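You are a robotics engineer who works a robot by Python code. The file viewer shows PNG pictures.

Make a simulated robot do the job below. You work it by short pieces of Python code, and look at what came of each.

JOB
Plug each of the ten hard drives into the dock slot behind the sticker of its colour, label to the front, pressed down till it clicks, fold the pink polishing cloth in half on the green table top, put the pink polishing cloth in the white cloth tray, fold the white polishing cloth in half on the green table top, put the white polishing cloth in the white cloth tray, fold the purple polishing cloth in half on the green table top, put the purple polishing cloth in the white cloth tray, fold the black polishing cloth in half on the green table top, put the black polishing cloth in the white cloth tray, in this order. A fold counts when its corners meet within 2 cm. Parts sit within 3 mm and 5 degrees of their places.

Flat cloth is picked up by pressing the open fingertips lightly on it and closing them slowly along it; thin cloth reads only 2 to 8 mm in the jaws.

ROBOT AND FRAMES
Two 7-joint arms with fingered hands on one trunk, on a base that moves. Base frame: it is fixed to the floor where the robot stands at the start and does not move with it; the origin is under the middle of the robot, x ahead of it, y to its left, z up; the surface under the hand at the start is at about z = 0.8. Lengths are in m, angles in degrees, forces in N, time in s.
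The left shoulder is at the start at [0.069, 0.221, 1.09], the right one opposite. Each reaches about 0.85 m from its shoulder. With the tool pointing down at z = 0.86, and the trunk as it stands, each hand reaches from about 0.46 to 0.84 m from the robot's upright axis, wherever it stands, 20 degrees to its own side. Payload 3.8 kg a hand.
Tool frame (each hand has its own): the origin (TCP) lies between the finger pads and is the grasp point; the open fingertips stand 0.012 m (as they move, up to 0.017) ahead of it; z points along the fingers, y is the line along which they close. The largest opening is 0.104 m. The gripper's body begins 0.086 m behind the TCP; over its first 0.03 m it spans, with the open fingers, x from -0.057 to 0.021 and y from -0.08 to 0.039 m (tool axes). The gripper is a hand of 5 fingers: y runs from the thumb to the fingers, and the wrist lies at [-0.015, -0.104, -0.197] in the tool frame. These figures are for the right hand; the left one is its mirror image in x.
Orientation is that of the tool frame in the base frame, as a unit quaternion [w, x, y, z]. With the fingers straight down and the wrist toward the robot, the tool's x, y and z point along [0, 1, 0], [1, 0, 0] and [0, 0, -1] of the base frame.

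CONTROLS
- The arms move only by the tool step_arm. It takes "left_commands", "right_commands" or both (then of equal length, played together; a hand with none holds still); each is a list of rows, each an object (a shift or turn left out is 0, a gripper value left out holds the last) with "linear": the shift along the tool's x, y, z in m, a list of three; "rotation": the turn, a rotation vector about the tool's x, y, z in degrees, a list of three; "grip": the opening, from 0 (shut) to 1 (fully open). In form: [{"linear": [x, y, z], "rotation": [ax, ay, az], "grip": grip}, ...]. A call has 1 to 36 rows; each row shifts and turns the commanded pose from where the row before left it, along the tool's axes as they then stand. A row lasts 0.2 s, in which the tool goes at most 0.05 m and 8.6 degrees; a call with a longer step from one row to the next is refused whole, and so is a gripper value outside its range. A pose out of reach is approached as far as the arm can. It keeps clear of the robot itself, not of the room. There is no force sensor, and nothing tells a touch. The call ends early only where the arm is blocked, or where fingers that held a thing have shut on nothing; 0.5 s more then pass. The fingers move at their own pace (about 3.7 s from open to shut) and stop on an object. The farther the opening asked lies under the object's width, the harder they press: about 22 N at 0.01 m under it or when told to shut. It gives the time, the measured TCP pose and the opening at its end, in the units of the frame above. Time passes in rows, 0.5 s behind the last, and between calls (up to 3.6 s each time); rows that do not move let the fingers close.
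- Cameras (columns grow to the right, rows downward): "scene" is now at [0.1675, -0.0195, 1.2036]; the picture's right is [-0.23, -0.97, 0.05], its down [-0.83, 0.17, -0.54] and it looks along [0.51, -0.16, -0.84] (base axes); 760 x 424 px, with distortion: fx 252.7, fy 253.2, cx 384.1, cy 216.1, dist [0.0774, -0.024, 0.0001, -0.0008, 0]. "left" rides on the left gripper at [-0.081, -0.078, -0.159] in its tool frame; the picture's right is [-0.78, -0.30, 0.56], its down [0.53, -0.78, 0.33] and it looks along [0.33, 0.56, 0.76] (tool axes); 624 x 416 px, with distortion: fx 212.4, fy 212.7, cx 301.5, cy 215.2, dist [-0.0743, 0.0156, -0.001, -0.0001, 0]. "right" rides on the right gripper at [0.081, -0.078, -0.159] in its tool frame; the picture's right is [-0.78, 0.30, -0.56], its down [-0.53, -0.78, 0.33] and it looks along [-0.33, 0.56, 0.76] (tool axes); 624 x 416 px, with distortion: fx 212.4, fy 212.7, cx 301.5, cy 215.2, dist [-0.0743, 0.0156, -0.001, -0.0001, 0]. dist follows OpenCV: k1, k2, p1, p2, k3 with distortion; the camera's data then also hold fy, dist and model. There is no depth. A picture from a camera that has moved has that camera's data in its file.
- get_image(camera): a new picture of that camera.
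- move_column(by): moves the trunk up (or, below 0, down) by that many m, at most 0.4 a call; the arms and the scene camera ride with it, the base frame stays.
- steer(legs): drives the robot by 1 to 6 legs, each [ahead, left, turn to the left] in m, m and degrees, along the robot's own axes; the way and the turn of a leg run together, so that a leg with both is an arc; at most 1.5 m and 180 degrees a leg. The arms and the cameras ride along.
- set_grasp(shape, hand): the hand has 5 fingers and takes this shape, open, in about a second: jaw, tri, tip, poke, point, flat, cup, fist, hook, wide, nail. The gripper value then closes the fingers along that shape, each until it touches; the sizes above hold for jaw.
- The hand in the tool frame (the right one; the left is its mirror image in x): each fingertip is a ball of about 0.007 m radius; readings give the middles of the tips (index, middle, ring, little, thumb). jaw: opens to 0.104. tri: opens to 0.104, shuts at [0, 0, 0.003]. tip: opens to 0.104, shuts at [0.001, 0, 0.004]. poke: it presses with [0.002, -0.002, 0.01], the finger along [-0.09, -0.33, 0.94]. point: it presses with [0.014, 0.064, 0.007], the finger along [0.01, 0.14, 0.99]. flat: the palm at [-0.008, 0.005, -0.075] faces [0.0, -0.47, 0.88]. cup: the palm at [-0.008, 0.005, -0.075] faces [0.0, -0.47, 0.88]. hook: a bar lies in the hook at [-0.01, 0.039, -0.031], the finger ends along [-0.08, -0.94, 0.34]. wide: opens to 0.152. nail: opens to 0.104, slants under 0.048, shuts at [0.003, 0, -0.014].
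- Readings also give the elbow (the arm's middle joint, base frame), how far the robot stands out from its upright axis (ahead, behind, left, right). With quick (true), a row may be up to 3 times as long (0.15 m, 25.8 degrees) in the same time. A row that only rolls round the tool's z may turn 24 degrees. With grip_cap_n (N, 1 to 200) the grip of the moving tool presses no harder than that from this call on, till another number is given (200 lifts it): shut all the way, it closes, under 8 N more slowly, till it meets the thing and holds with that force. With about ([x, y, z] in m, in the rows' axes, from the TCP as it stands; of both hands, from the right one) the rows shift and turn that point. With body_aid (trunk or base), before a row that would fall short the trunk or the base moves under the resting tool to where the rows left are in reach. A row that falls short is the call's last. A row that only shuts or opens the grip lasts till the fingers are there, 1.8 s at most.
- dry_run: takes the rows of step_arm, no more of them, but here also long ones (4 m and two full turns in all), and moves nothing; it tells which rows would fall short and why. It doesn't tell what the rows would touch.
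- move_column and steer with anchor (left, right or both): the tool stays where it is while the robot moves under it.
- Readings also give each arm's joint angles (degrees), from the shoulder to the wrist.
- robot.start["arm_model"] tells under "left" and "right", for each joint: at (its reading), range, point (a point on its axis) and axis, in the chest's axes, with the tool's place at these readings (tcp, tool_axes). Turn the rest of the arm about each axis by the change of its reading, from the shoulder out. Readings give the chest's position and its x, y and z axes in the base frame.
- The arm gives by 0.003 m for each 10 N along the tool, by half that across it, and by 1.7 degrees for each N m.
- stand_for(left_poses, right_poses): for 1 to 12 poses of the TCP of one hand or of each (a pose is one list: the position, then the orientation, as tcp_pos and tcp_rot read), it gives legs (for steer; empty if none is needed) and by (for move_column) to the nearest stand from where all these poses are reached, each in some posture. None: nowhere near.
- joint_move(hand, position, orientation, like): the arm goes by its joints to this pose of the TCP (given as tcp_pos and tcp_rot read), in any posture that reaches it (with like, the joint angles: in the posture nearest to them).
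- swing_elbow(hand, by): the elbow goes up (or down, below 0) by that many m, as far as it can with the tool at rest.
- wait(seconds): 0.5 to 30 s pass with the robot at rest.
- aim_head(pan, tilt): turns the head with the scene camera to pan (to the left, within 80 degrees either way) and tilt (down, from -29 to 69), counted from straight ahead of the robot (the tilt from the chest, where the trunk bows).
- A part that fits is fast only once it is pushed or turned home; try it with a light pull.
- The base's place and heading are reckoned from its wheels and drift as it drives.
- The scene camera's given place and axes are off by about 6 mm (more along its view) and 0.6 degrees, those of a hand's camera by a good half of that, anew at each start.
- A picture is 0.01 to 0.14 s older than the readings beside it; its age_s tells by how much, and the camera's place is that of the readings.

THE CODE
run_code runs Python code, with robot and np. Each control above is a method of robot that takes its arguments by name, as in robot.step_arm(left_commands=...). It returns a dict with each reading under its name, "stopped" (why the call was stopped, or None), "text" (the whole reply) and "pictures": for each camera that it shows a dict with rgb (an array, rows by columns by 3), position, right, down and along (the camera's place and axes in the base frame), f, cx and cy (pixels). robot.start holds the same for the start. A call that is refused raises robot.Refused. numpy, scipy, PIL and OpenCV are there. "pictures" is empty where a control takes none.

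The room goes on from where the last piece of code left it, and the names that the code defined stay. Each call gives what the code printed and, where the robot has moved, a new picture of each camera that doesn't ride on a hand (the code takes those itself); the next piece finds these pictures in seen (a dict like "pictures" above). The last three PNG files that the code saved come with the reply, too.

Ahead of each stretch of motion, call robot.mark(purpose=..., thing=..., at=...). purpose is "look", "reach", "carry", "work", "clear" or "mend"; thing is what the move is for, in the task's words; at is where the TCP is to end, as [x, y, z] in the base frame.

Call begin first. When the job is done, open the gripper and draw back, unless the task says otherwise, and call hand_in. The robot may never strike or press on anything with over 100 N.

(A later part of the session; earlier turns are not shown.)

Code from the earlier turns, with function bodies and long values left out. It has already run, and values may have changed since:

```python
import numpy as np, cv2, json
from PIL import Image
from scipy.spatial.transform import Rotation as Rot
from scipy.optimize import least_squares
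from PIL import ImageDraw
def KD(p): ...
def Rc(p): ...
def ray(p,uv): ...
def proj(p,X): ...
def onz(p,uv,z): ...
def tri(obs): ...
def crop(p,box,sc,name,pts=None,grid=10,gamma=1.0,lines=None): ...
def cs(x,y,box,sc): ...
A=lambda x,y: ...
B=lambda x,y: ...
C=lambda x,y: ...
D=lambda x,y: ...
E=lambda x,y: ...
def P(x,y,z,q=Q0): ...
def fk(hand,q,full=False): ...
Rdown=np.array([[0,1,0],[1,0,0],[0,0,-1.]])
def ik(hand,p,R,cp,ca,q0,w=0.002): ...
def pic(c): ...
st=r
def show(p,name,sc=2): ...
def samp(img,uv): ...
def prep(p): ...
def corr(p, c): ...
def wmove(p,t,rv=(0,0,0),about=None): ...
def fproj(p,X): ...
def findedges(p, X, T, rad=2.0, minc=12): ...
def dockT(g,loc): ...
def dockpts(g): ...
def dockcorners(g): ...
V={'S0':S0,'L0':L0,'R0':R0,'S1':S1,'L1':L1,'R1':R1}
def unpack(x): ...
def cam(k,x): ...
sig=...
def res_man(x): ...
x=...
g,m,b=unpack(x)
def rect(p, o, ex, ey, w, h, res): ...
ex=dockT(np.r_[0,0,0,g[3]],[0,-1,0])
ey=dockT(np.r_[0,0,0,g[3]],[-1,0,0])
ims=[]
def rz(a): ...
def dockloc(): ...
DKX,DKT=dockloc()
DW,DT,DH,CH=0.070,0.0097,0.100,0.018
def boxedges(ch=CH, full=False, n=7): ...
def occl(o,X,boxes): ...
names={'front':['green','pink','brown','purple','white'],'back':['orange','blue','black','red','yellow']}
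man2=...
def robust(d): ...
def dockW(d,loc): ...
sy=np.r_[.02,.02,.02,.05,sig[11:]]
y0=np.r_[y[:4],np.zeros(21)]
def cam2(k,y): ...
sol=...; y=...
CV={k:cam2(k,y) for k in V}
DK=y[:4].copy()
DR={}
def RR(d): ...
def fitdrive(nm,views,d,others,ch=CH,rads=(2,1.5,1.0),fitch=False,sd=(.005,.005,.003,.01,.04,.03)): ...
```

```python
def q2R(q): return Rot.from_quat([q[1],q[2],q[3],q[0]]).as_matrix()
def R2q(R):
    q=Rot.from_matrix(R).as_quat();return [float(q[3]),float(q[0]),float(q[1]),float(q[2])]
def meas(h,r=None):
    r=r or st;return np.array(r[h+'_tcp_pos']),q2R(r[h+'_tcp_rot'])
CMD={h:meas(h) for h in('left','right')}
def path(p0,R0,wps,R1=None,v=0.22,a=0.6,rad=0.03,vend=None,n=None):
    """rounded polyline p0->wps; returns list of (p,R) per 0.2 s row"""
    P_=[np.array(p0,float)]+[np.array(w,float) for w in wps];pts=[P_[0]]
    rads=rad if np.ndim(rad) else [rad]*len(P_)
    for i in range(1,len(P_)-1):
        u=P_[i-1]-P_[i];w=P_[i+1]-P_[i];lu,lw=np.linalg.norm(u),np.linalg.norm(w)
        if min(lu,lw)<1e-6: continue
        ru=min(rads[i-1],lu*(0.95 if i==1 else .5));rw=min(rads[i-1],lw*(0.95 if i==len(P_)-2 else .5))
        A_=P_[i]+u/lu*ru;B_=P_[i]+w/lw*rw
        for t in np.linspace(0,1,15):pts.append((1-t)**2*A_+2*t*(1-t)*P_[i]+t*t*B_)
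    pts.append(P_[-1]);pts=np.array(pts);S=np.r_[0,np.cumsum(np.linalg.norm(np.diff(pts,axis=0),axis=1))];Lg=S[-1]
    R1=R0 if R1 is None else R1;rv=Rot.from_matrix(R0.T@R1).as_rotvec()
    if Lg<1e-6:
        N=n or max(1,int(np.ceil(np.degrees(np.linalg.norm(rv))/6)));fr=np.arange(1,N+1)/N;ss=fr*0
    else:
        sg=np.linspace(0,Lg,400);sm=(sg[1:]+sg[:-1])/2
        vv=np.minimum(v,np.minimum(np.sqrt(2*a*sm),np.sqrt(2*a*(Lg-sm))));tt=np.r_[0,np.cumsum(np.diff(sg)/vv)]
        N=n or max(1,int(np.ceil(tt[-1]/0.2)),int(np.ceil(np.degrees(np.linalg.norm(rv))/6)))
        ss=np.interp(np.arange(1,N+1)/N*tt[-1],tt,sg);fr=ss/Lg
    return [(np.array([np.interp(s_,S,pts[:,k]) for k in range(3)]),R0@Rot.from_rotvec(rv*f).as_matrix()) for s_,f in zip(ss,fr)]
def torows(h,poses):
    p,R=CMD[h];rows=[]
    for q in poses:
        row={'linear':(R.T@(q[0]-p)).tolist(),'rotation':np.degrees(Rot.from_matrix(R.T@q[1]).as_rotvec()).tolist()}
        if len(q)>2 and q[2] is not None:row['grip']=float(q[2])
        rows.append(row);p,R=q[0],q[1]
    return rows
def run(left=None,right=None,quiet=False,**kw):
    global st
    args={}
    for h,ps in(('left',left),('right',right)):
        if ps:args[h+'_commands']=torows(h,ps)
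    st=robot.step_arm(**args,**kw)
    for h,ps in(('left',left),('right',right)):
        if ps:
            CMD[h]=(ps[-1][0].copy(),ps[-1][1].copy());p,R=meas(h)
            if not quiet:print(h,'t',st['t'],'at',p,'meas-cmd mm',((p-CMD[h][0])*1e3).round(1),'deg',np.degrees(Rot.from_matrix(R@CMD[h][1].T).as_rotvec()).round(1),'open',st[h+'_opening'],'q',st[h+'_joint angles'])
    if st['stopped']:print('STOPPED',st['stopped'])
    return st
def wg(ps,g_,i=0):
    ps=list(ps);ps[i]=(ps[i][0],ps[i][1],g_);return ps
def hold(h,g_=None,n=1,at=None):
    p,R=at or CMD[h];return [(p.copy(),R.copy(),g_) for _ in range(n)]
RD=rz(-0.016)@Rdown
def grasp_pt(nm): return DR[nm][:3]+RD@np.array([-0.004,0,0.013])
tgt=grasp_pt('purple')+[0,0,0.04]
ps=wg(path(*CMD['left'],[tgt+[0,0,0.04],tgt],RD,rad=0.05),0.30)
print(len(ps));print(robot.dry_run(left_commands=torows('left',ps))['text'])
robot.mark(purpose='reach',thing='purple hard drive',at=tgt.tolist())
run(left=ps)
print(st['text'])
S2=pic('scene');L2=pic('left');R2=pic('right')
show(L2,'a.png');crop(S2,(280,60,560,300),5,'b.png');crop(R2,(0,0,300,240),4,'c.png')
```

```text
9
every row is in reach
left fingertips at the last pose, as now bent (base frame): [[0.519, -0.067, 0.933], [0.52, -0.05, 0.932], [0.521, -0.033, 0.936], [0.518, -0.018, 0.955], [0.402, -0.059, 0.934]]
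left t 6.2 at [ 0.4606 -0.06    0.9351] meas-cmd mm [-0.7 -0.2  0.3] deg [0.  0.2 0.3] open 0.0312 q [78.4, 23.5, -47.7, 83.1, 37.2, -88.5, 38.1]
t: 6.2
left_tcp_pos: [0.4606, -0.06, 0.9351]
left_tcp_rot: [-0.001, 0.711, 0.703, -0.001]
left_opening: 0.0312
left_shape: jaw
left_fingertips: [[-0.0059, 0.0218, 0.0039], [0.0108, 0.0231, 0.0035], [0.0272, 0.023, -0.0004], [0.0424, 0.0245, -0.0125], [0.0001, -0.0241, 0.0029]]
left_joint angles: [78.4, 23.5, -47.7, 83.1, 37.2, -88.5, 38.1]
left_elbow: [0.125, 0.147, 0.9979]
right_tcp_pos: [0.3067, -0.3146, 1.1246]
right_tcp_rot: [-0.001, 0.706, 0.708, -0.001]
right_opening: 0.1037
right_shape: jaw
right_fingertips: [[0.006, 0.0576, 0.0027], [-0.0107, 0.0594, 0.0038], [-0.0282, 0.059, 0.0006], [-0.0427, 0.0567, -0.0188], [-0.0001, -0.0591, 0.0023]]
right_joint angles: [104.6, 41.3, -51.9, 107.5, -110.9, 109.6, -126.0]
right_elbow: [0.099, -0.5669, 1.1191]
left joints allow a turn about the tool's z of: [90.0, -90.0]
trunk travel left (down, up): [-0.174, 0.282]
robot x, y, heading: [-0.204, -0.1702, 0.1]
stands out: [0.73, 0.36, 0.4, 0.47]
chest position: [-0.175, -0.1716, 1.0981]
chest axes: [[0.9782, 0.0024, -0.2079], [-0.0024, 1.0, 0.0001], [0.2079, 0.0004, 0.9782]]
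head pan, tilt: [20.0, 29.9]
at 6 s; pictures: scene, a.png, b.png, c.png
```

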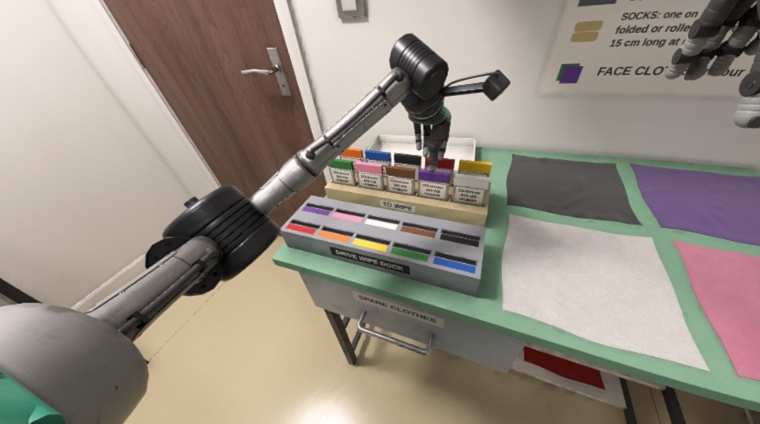

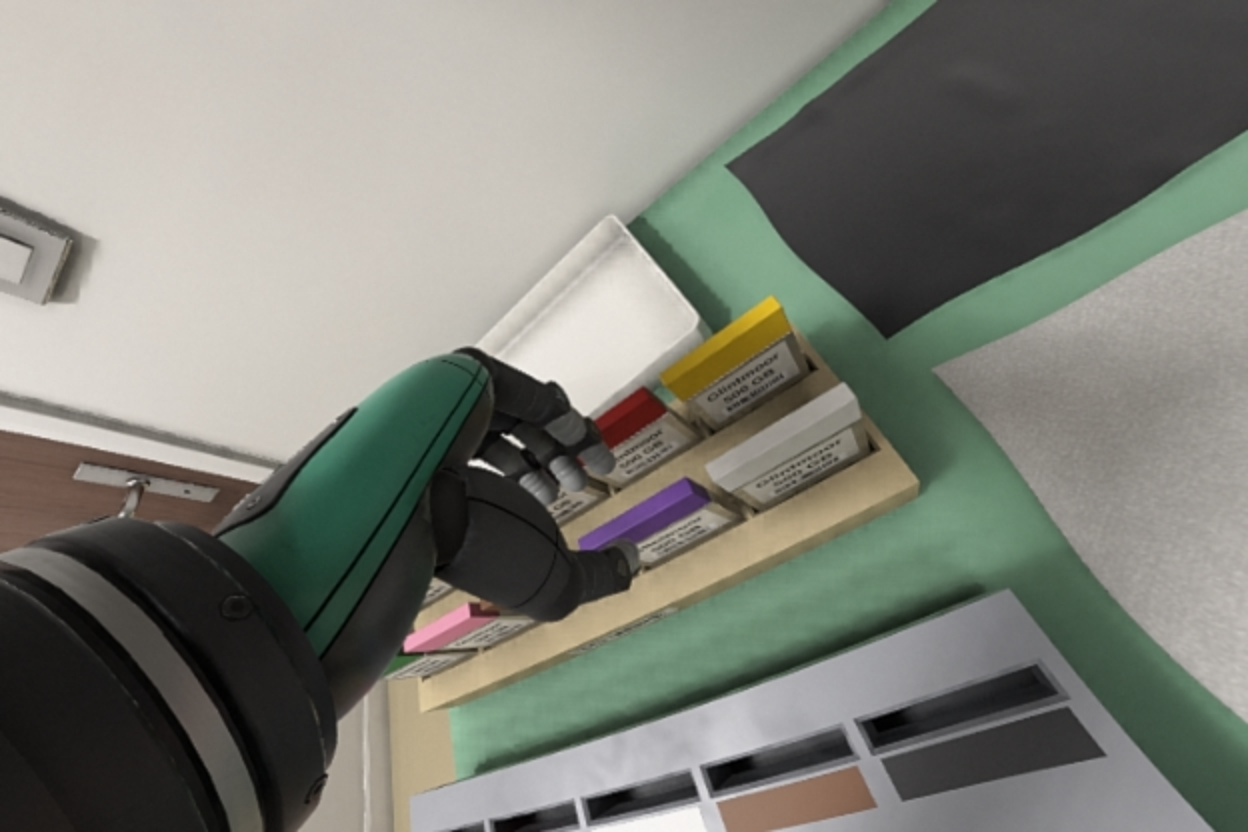

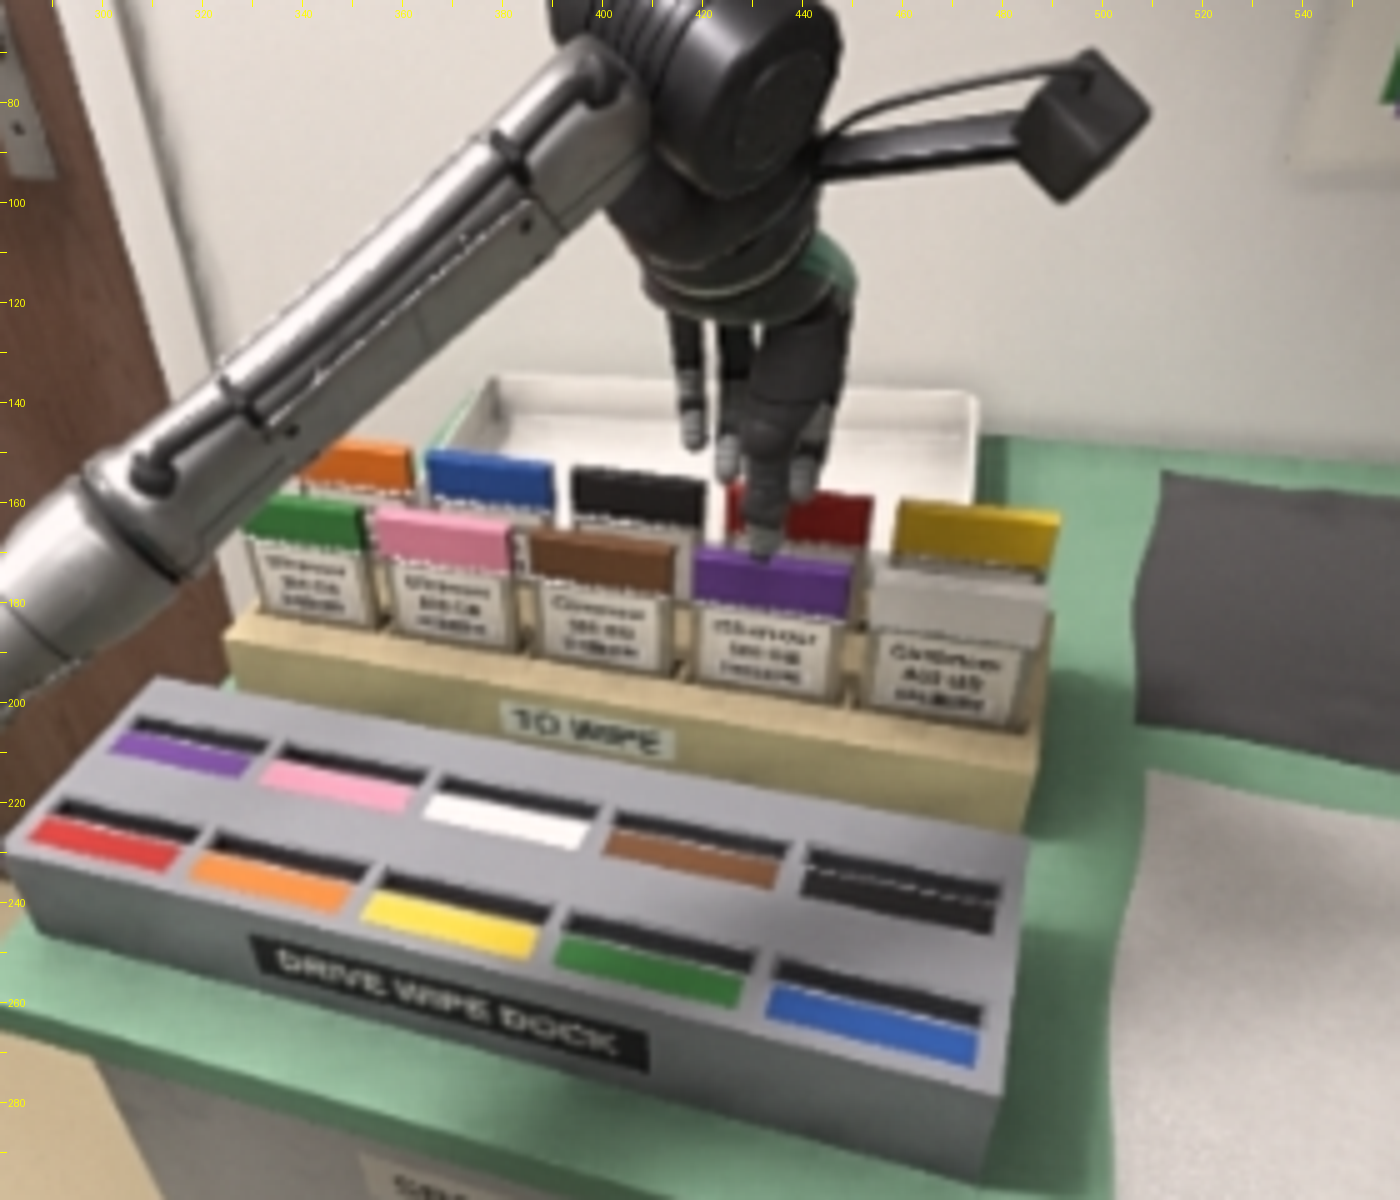

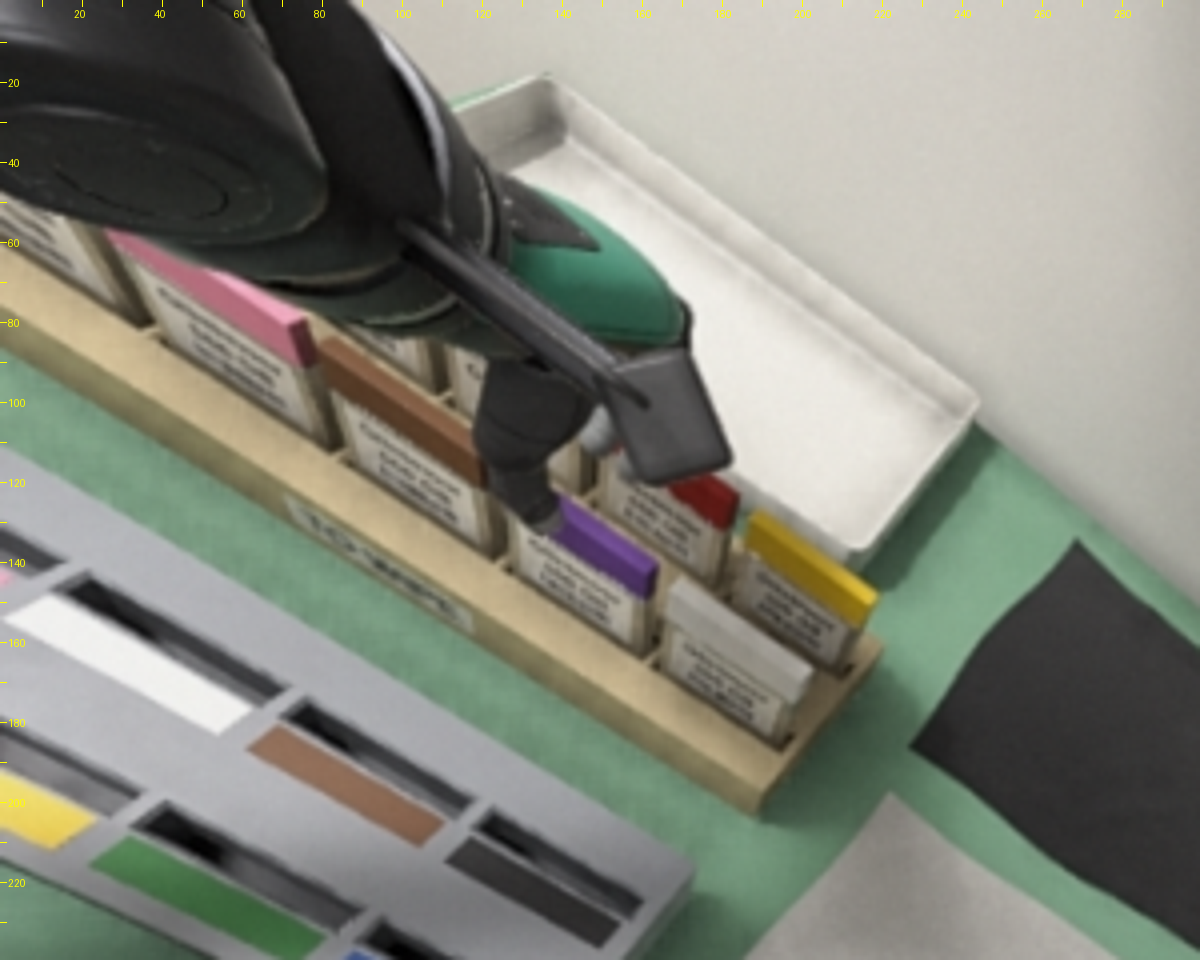

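```python
MNT={'scene':y[4:10].copy(),'left':y[10:16].copy(),'right':y[16:22].copy()}
CH=0.0212
def worldedges(p,skip=(),extra=()):
    boxes={o:(DR[o][:3],RR(DR[o])) for o in DR if o not in skip};o=p['position']
    X=dockW(DK,DKX);T=DKT@rz(DK[3]).T;vis=~occl(o,X,list(boxes.values())+list(extra));Xs=[X[vis]];Ts=[T[vis]]
    Xl,Tl,n1,n2=boxedges(CH)
    for nm,(c,R) in boxes.items():
        W=Xl@R.T+c;v=o-W;v/=np.linalg.norm(v,axis=1)[:,None]
        vis=(np.maximum((v*(n1@R.T)).sum(1),(v*(n2@R.T)).sum(1))>0.05)&~occl(o,W,[b_ for k,b_ in boxes.items() if k!=nm]+list(extra))
        if nm in('white','pink','yellow'):vis&=Xl[:,2]>-CH+1e-4
        Xs.append(W[vis]);Ts.append((Tl@R.T)[vis])
    return np.vstack(Xs),np.vstack(Ts)
HANDMASK=np.zeros((416,624),np.uint8)
cv2.fillPoly(HANDMASK,[np.array([(0,270),(105,258),(200,178),(235,170),(282,190),(308,228),(300,243),(286,250),(292,268),(322,270),(322,292),(285,305),(270,314),(222,296),(190,345),(168,365),(150,416),(0,416)])],1)
def locate(p,c,skip=(),extra=(),rads=(3,2,1.2,1.0),sd=(.003,.003,.003,.006,.006,.006),pr=True):
    prep(p);p0=corr(p,MNT[c]);z=np.zeros(6);sd=np.array(sd)
    for rad in rads:
        q=corr(p0,z);X,T=worldedges(q,skip,extra);ok,e,n=findedges(q,X,T,rad)
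        if c!='scene':
            ei=np.clip(np.round(e).astype(int),0,[623,415]);ok&=HANDMASK[ei[:,1],ei[:,0] if c=='left' else np.clip(603-ei[:,0],0,623)]==0
        X,e,n=X[ok],e[ok],n[ok]
        sol=least_squares(lambda z:np.r_[z/sd,robust(((fproj(corr(p0,z),X)-e)*n).sum(1)/0.3)],z,x_scale=sd);z=sol.x
    q=corr(p0,z)
    if pr:print(c,'n',len(X),'med',np.median(abs(((fproj(q,X)-e)*n).sum(1))).round(2),'dpos',((q['position']-p0['position'])*1e3).round(1),'drot',np.degrees(Rc(p0)@z[3:]).round(2))
    return q
cS=locate(S2,'scene');cL=locate(L2,'left');cR=locate(R2,'right')
def tipsW(h,r=None):
    r=r or st;p,R=meas(h,r);return np.array(r[h+'_fingertips'])@R.T+p
def circles(p,C_,r=0.007):
    out=[]
    for c in C_:
        v=c-p['position'];v/=np.linalg.norm(v);a=np.cross(v,[0,0,1.]);a/=np.linalg.norm(a);b_=np.cross(v,a);t=np.linspace(0,2*np.pi,25)
        out.append(fproj(p,c+r*(np.cos(t)[:,None]*a+np.sin(t)[:,None]*b_)))
    return out
tw=tipsW('left')
crop(cL,(240,190,380,320),8,'a.png',lines=circles(cL,tw),gamma=0.7)
crop(cS,(400,120,470,190),12,'b.png',lines=circles(cS,tw),gamma=0.7)
crop(cR,(110,90,180,160),12,'c.png',lines=circles(cR,tw),gamma=0.7)
```

```text
scene n 456 med 0.12 dpos [-0.7  0.6 -0.2] drot [-0.07 -0.07 -0.02]
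left n 164 med 0.13 dpos [1.5 1.  0.6] drot [ 0.2  -0.03  0.03]
right n 249 med 0.13 dpos [-1.2  0.7  0.3] drot [-0.1  -0.13 -0.03]
at 6 s; pictures: a.png, b.png, c.png
```

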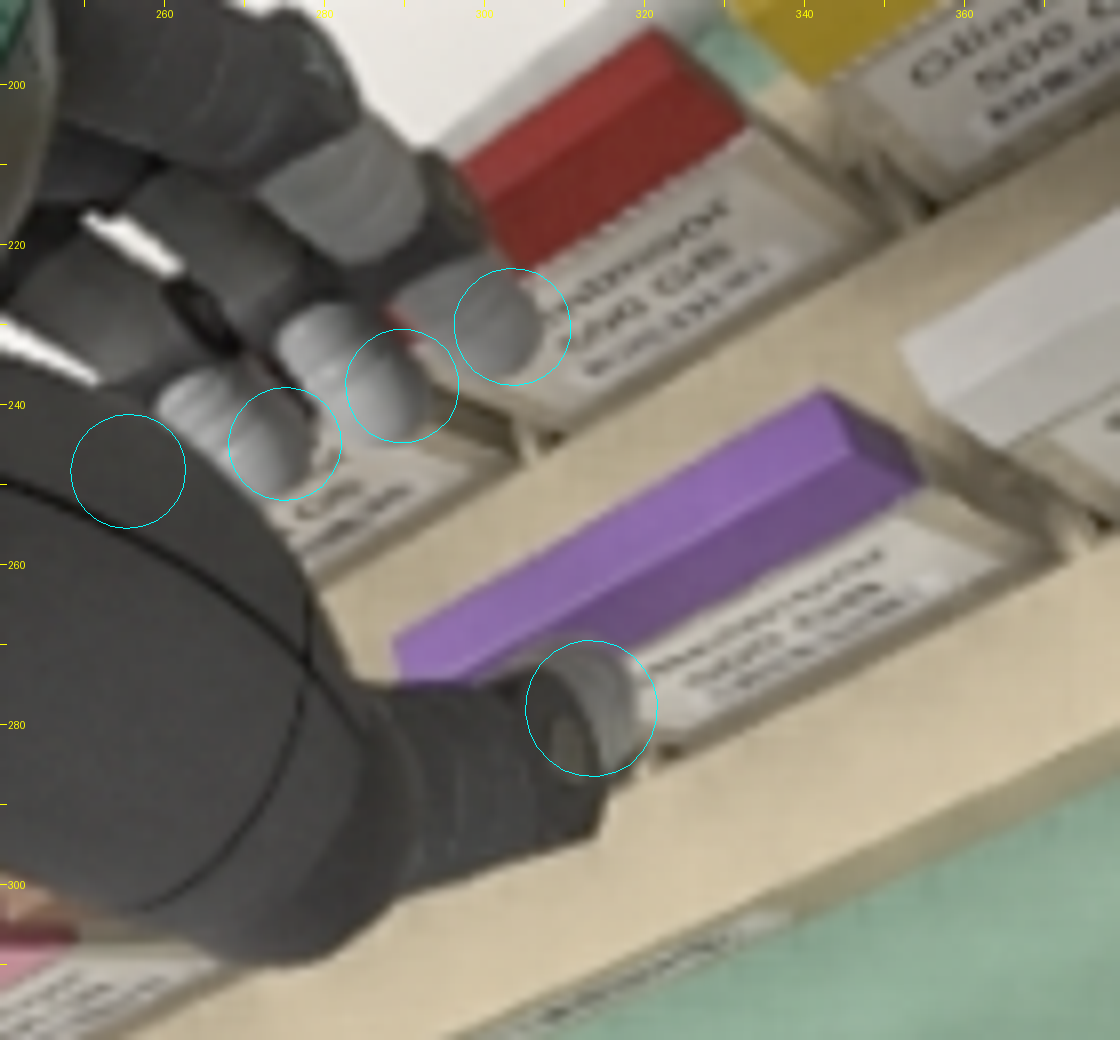

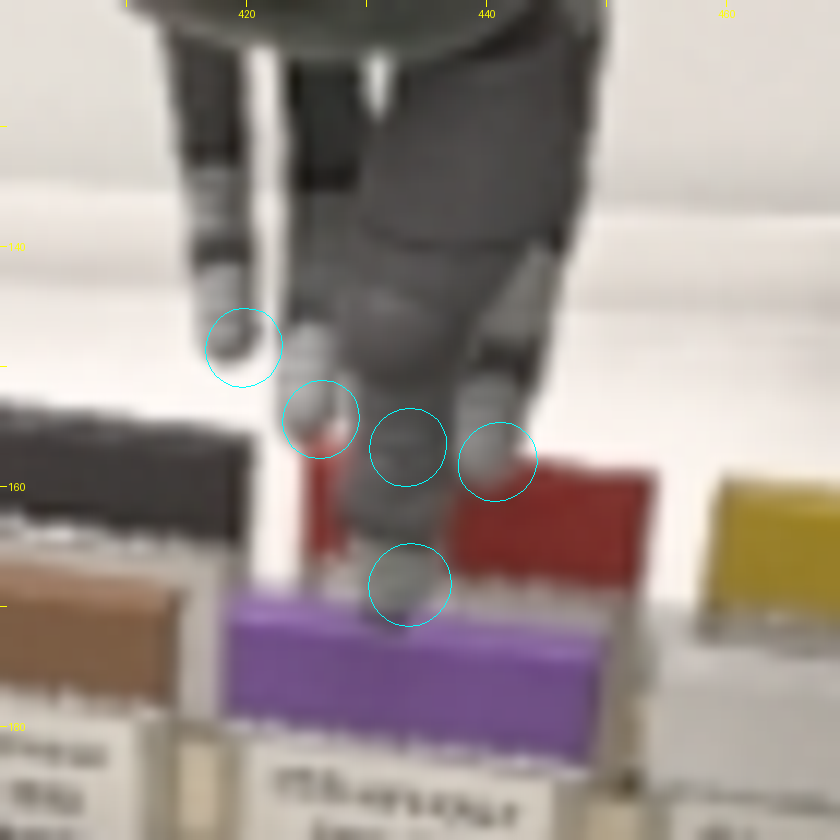

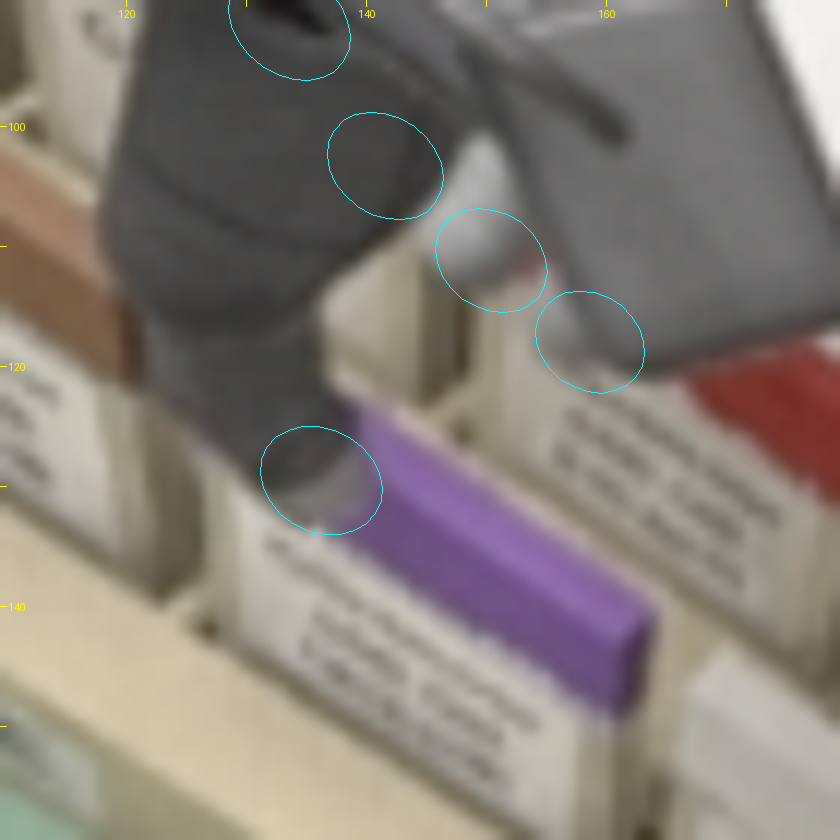

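```python
def grasp_pt(nm): return DR[nm][:3]+RD@np.array([-0.0065,0,0.014])+[0.0004,0,0]
tgt=grasp_pt('purple')
robot.mark(purpose='reach',thing='purple hard drive',at=tgt.tolist())
ps=path(*CMD['left'],[tgt],RD,v=0.12,a=0.4)
run(left=ps+hold('left',0.0,1,at=ps[-1]))
print(st['left_fingertips'])
def look3():
    global S2,L2,R2
    S2=pic('scene');L2=pic('left');R2=pic('right')
look3()
crop(L2,(220,150,440,340),5,'a.png',gamma=0.8);crop(S2,(380,110,500,230),7,'b.png')
```

```text
left t 9.2 at [ 0.4616 -0.062   0.8946] meas-cmd mm [-0.1  0.3  0.8] deg [ 0.   0.2 -0.1] open 0.0 q [74.3, 24.0, -48.8, 83.3, 35.0, -84.3, 38.7]
[[-0.0084, 0.0032, 0.0042], [0.011, 0.0041, 0.0021], [0.0276, 0.0027, 0.0012], [0.0413, 0.0029, -0.0116], [-0.0013, -0.0158, 0.0039]]
at 9 s; pictures: scene, a.png, b.png
```

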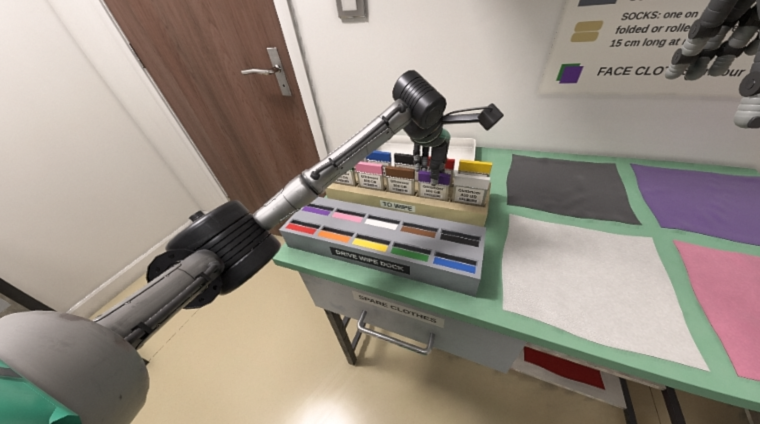

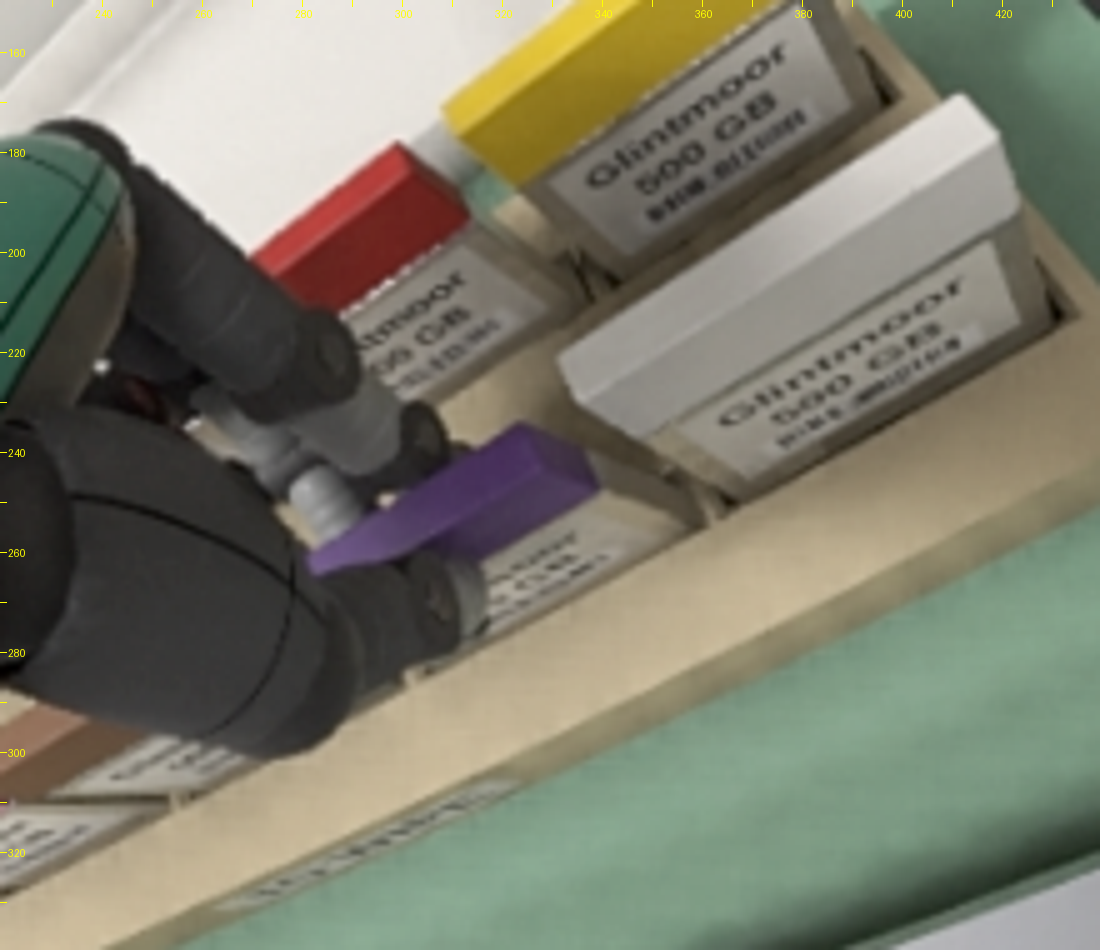

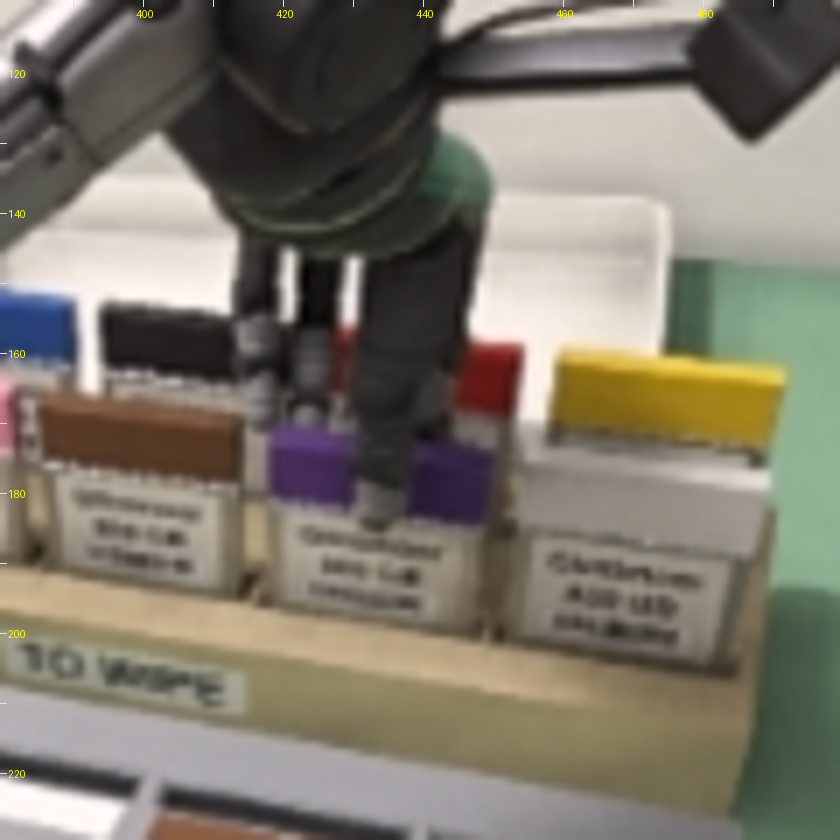

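```python
def oth(nm): return [(DR[o][:3],RR(DR[o])) for o in DR if o!=nm]
cS=locate(S2,'scene',skip=['purple']);cL=locate(L2,'left',skip=['purple']);cR=locate(R2,'right',skip=['purple'])
d=DR['purple'].copy();d[0]-=0.004
d,n,md=fitdrive('purple',[cS,cL,cR],d,oth('purple'),rads=(3,2,1.2),sd=(.005,.005,.003,.03,.06,.05))
print(d[:3].round(4),np.degrees(d[3:6]).round(1),n,md,DR['purple'])
def wire(p,d):
    R=RR(d);hx,hy=DT/2,DW/2;out=[]
    def seg(a,b_):out.append(fproj(p,np.linspace(a,b_,6)@R.T+d[:3]))
    for z in(0,-DH):
        c=[[-hx,-hy,z],[-hx,hy,z],[hx,hy,z],[hx,-hy,z]]
        for i in range(4 if z==0 else 1):seg(c[i],c[(i+1)%4])
    seg([-hx,-hy,-DH],[hx,-hy,-DH]);seg([-hx,-hy,-CH],[-hx,hy,-CH])
    for a,b_ in((-1,-1),(-1,1),(1,-1)):seg([a*hx,b_*hy,0],[a*hx,b_*hy,-DH])
    return out
crop(cL,(260,200,380,310),8,'a.png',gamma=0.8,lines=wire(cL,d))
print(robot.get_image(camera='left')['text'])
```

```text
scene n 362 med 0.12 dpos [-0.8  0.5 -0.2] drot [-0.05 -0.09 -0.04]
left n 95 med 0.15 dpos [1.3 1.7 0.8] drot [ 0.12 -0.15 -0.  ]
right n 201 med 0.1 dpos [0.  2.2 1. ] drot [-0.28  0.03 -0.06]
[ 0.4562 -0.0568  0.9056] [-0.1  2.4 -0.8] 69 0.5031769193085168 [ 0.46141215 -0.05578279  0.90783621  0.00648917  0.00490023 -0.00826475]
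taken
at 9 s; pictures: a.png
```

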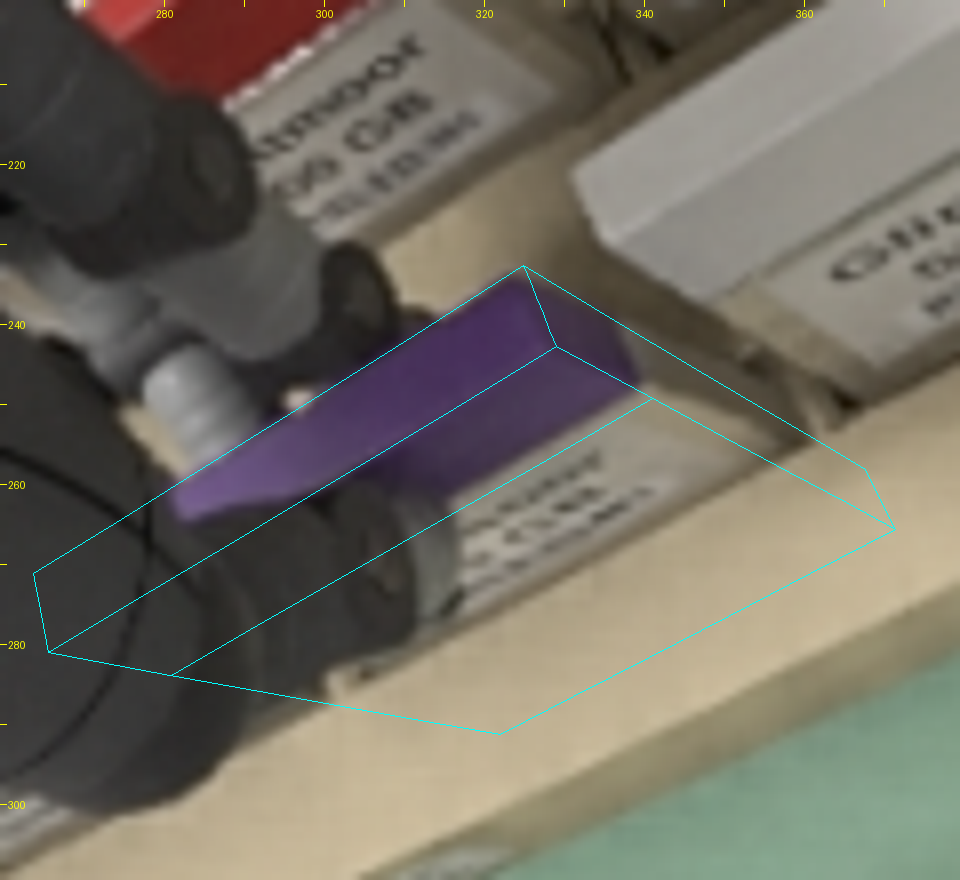

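```python
SL={}
for xx,row in((.03,['purple','pink','white','brown','black']),(-.03,['red','orange','yellow','green','blue'])):
    for j,nm in enumerate(row):SL[nm]=dockW(DK,[xx,.16-.08*j,0])
print({k:v.round(4).tolist() for k,v in SL.items()})
p0=CMD['left'][0]
tgt=SL['purple']+RD@np.array([-0.0065,0.004,0])+[0,0,0.086+0.02]
robot.mark(purpose='carry',thing='purple hard drive',at=tgt.tolist())
ps=path(p0,RD,[p0+[0,0,0.075],p0+[-0.06,0,0.078],tgt+[0,0,0.012],tgt],RD,rad=[0.03,0.04,0.02],v=0.2,a=0.4)
run(left=ps);print(st['left_fingertips'])
look3()
crop(L2,(220,170,440,360),5,'a.png',gamma=0.8);crop(S2,(260,110,400,250),6,'b.png');show(R2,'c.png')
```

```text
{'purple': [0.3453, 0.1856, 0.8535], 'pink': [0.3441, 0.1057, 0.8535], 'white': [0.3428, 0.0257, 0.8535], 'brown': [0.3416, -0.0543, 0.8535], 'black': [0.3404, -0.1343, 0.8535], 'red': [0.2853, 0.1866, 0.8535], 'orange': [0.2841, 0.1066, 0.8535], 'yellow': [0.2829, 0.0266, 0.8535], 'green': [0.2816, -0.0534, 0.8535], 'blue': [0.2804, -0.1334, 0.8535]}
left t 12.8 at [0.3488 0.1787 0.96  ] meas-cmd mm [-0.4 -0.4  0.5] deg [-0.1 -0.1 -0.1] open 0.0 q [53.2, 63.8, -19.5, 108.0, 61.2, -85.0, 23.7]
[[-0.0073, 0.0079, 0.0065], [0.0115, 0.006, 0.0025], [0.0267, 0.0025, 0.0006], [0.0428, 0.0027, -0.0126], [-0.0018, -0.0111, 0.0029]]
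at 13 s; pictures: scene, a.png, b.png, c.png
```

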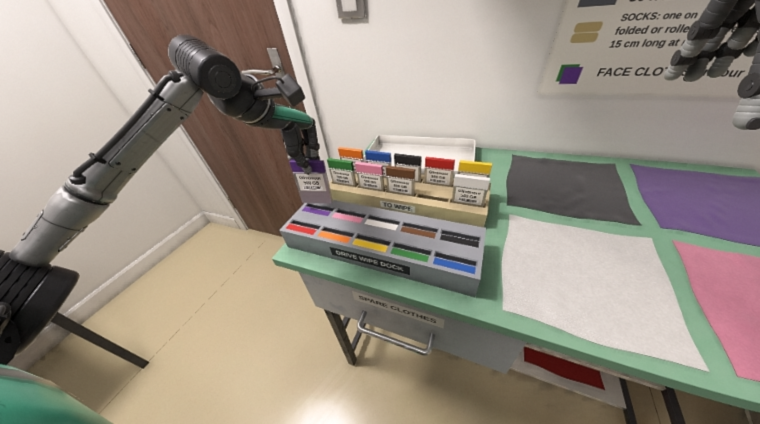

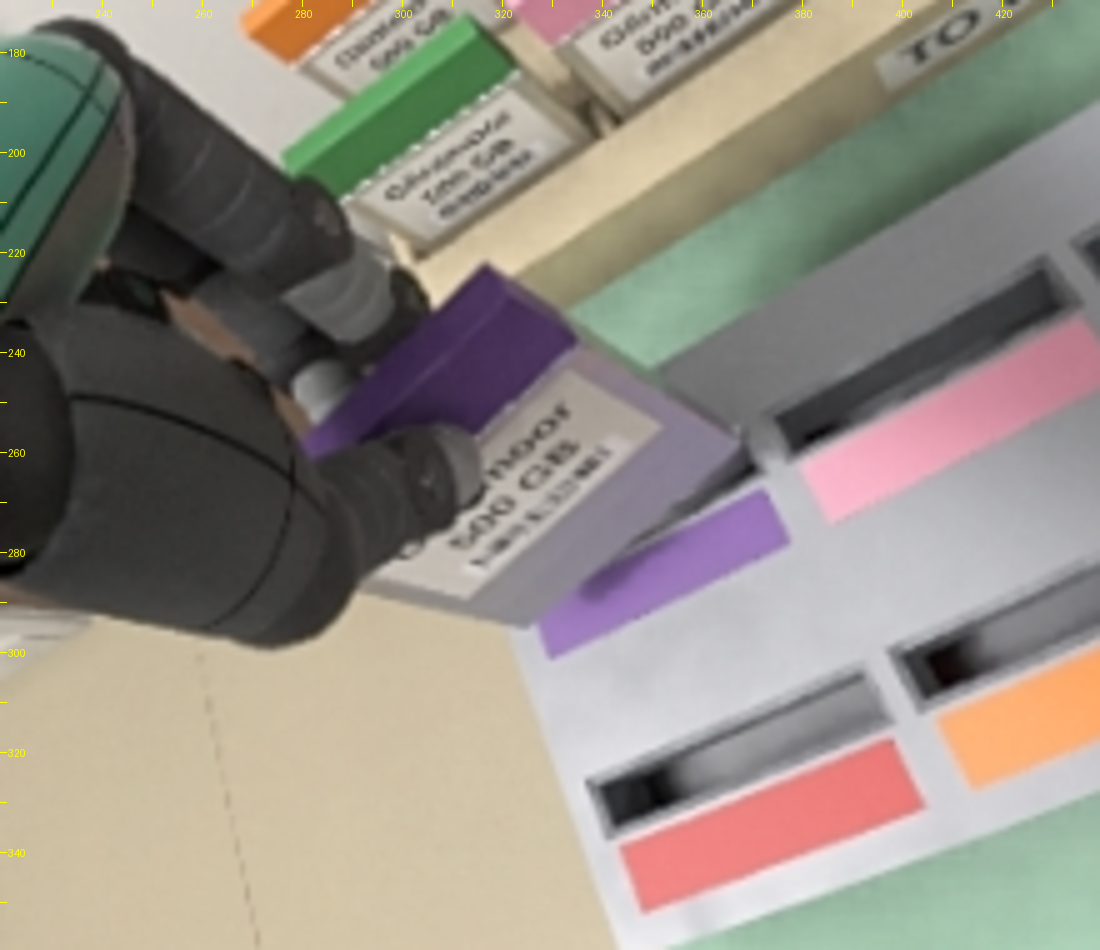

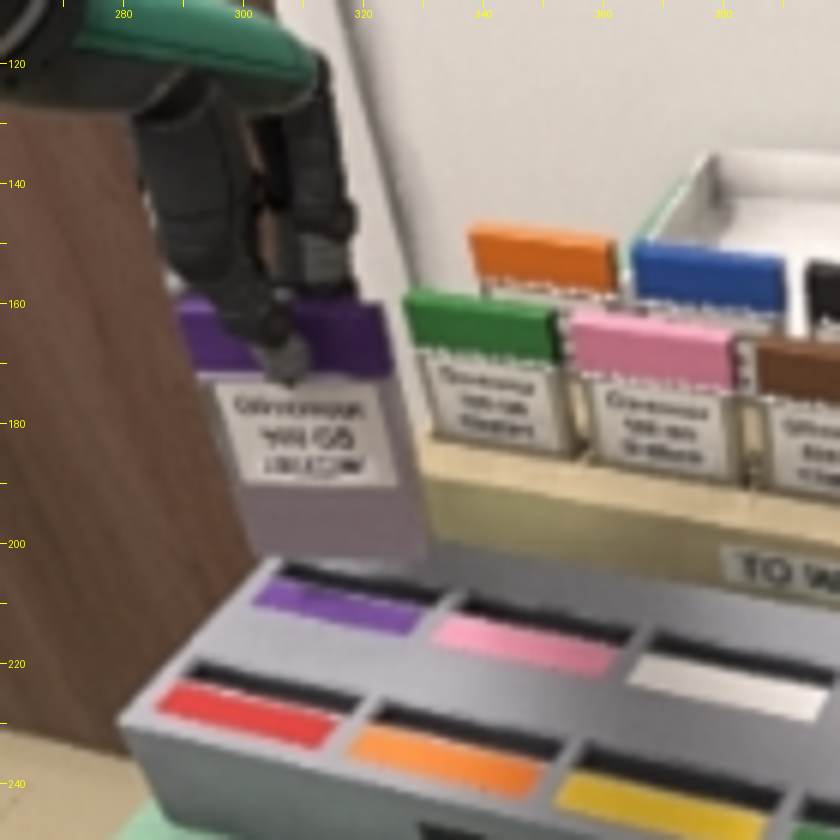

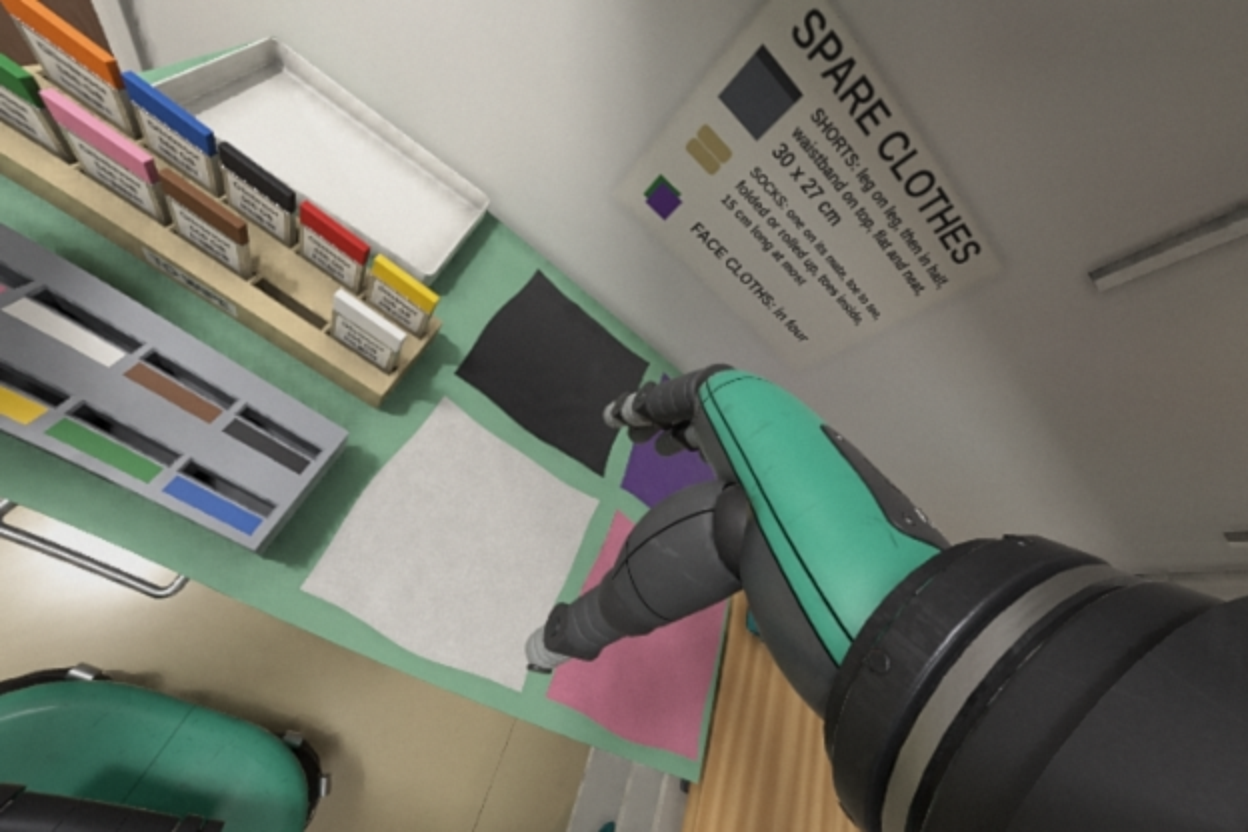

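```python
dpur=DR.pop('purple')
d=np.r_[CMD['left'][0]+[-.003,.006,.013],0,0,0.15]
cS=locate(S2,'scene',extra=[(d[:3],RR(d))]);cL=locate(L2,'left',extra=[(d[:3],RR(d))])
Fc=lambda x,y:cs(x,y,(220,170),5);G=lambda x,y:cs(x,y,(260,110),6)
hx,hy=DT/2,DW/2
mp=[(cL,[hx,-hy,0],Fc(487,263)),(cL,[-hx,-hy,0],Fc(504,284)),(cL,[-hx,-hy,-CH],Fc(577,341)),(cL,[-hx,-hy,-DH],Fc(741,438)),(cL,[-hx,hy,-DH],Fc(530,627)),
(cS,[-hx,-hy,-DH],G(424,559)),(cS,[-hx,hy,-DH],G(256,556)),(cS,[hx,-hy,0],G(383,301)),(cS,[-hx,-hy,-CH],G(387,378)),(cS,[-hx,hy,-CH],G(194,371))]
f=lambda d:np.concatenate([fproj(p,(RR(d)@X+d[:3])[None])[0]-uv for p,X,uv in mp])
sol=least_squares(f,d,x_scale=[.001]*3+[.01]*3);d=sol.x;print(d[:3].round(4),np.degrees(d[3:]).round(1),sol.fun.round(1))
ims=[]
for p,dd in((cL,d),(cS,d),(cL,DR['green']),(CV['S0'],DR['brown'])):
    R=RR(dd);a=rect(p,dd[:3]+R@[-hx,0.04,0.005],-R[:,1],-R[:,2],0.08,0.11,0.0002)
    im=Image.fromarray(a);dr=ImageDraw.Draw(im)
    for z in np.arange(0,0.101,0.01):Y=(z+.005)/.0002;dr.line([0,Y,14,Y],fill='cyan');dr.text((16,Y-5),'%d'%round(z*1e3),fill='cyan')
    for yy in np.arange(-.035,.036,.005):X_=(.04-yy)/.0002;dr.line([X_,0,X_,12],fill='cyan')
    ims.append(np.array(im))
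Image.fromarray(np.hstack(ims)).save('b.png')
crop(cL,(260,200,390,320),8,'a.png',gamma=0.8,lines=wire(cL,d))
```

```text
scene n 435 med 0.1 dpos [-0.5  0.2 -0.1] drot [-0.04 -0.05  0.01]
left n 354 med 0.09 dpos [0.9 0.4 0.6] drot [0.11 0.13 0.  ]
[0.348  0.1832 0.9719] [-0.4  4.9 12.3] [-0.9 -1.1  1.2  2.2 -0.6 -1.1  0.1  0.5 -0.7  0.3  1.7  0.8 -0.1  0.6
  0.3  0.1  0.4 -1.  -0.  -0.2]
at 13 s; pictures: b.png, a.png
```

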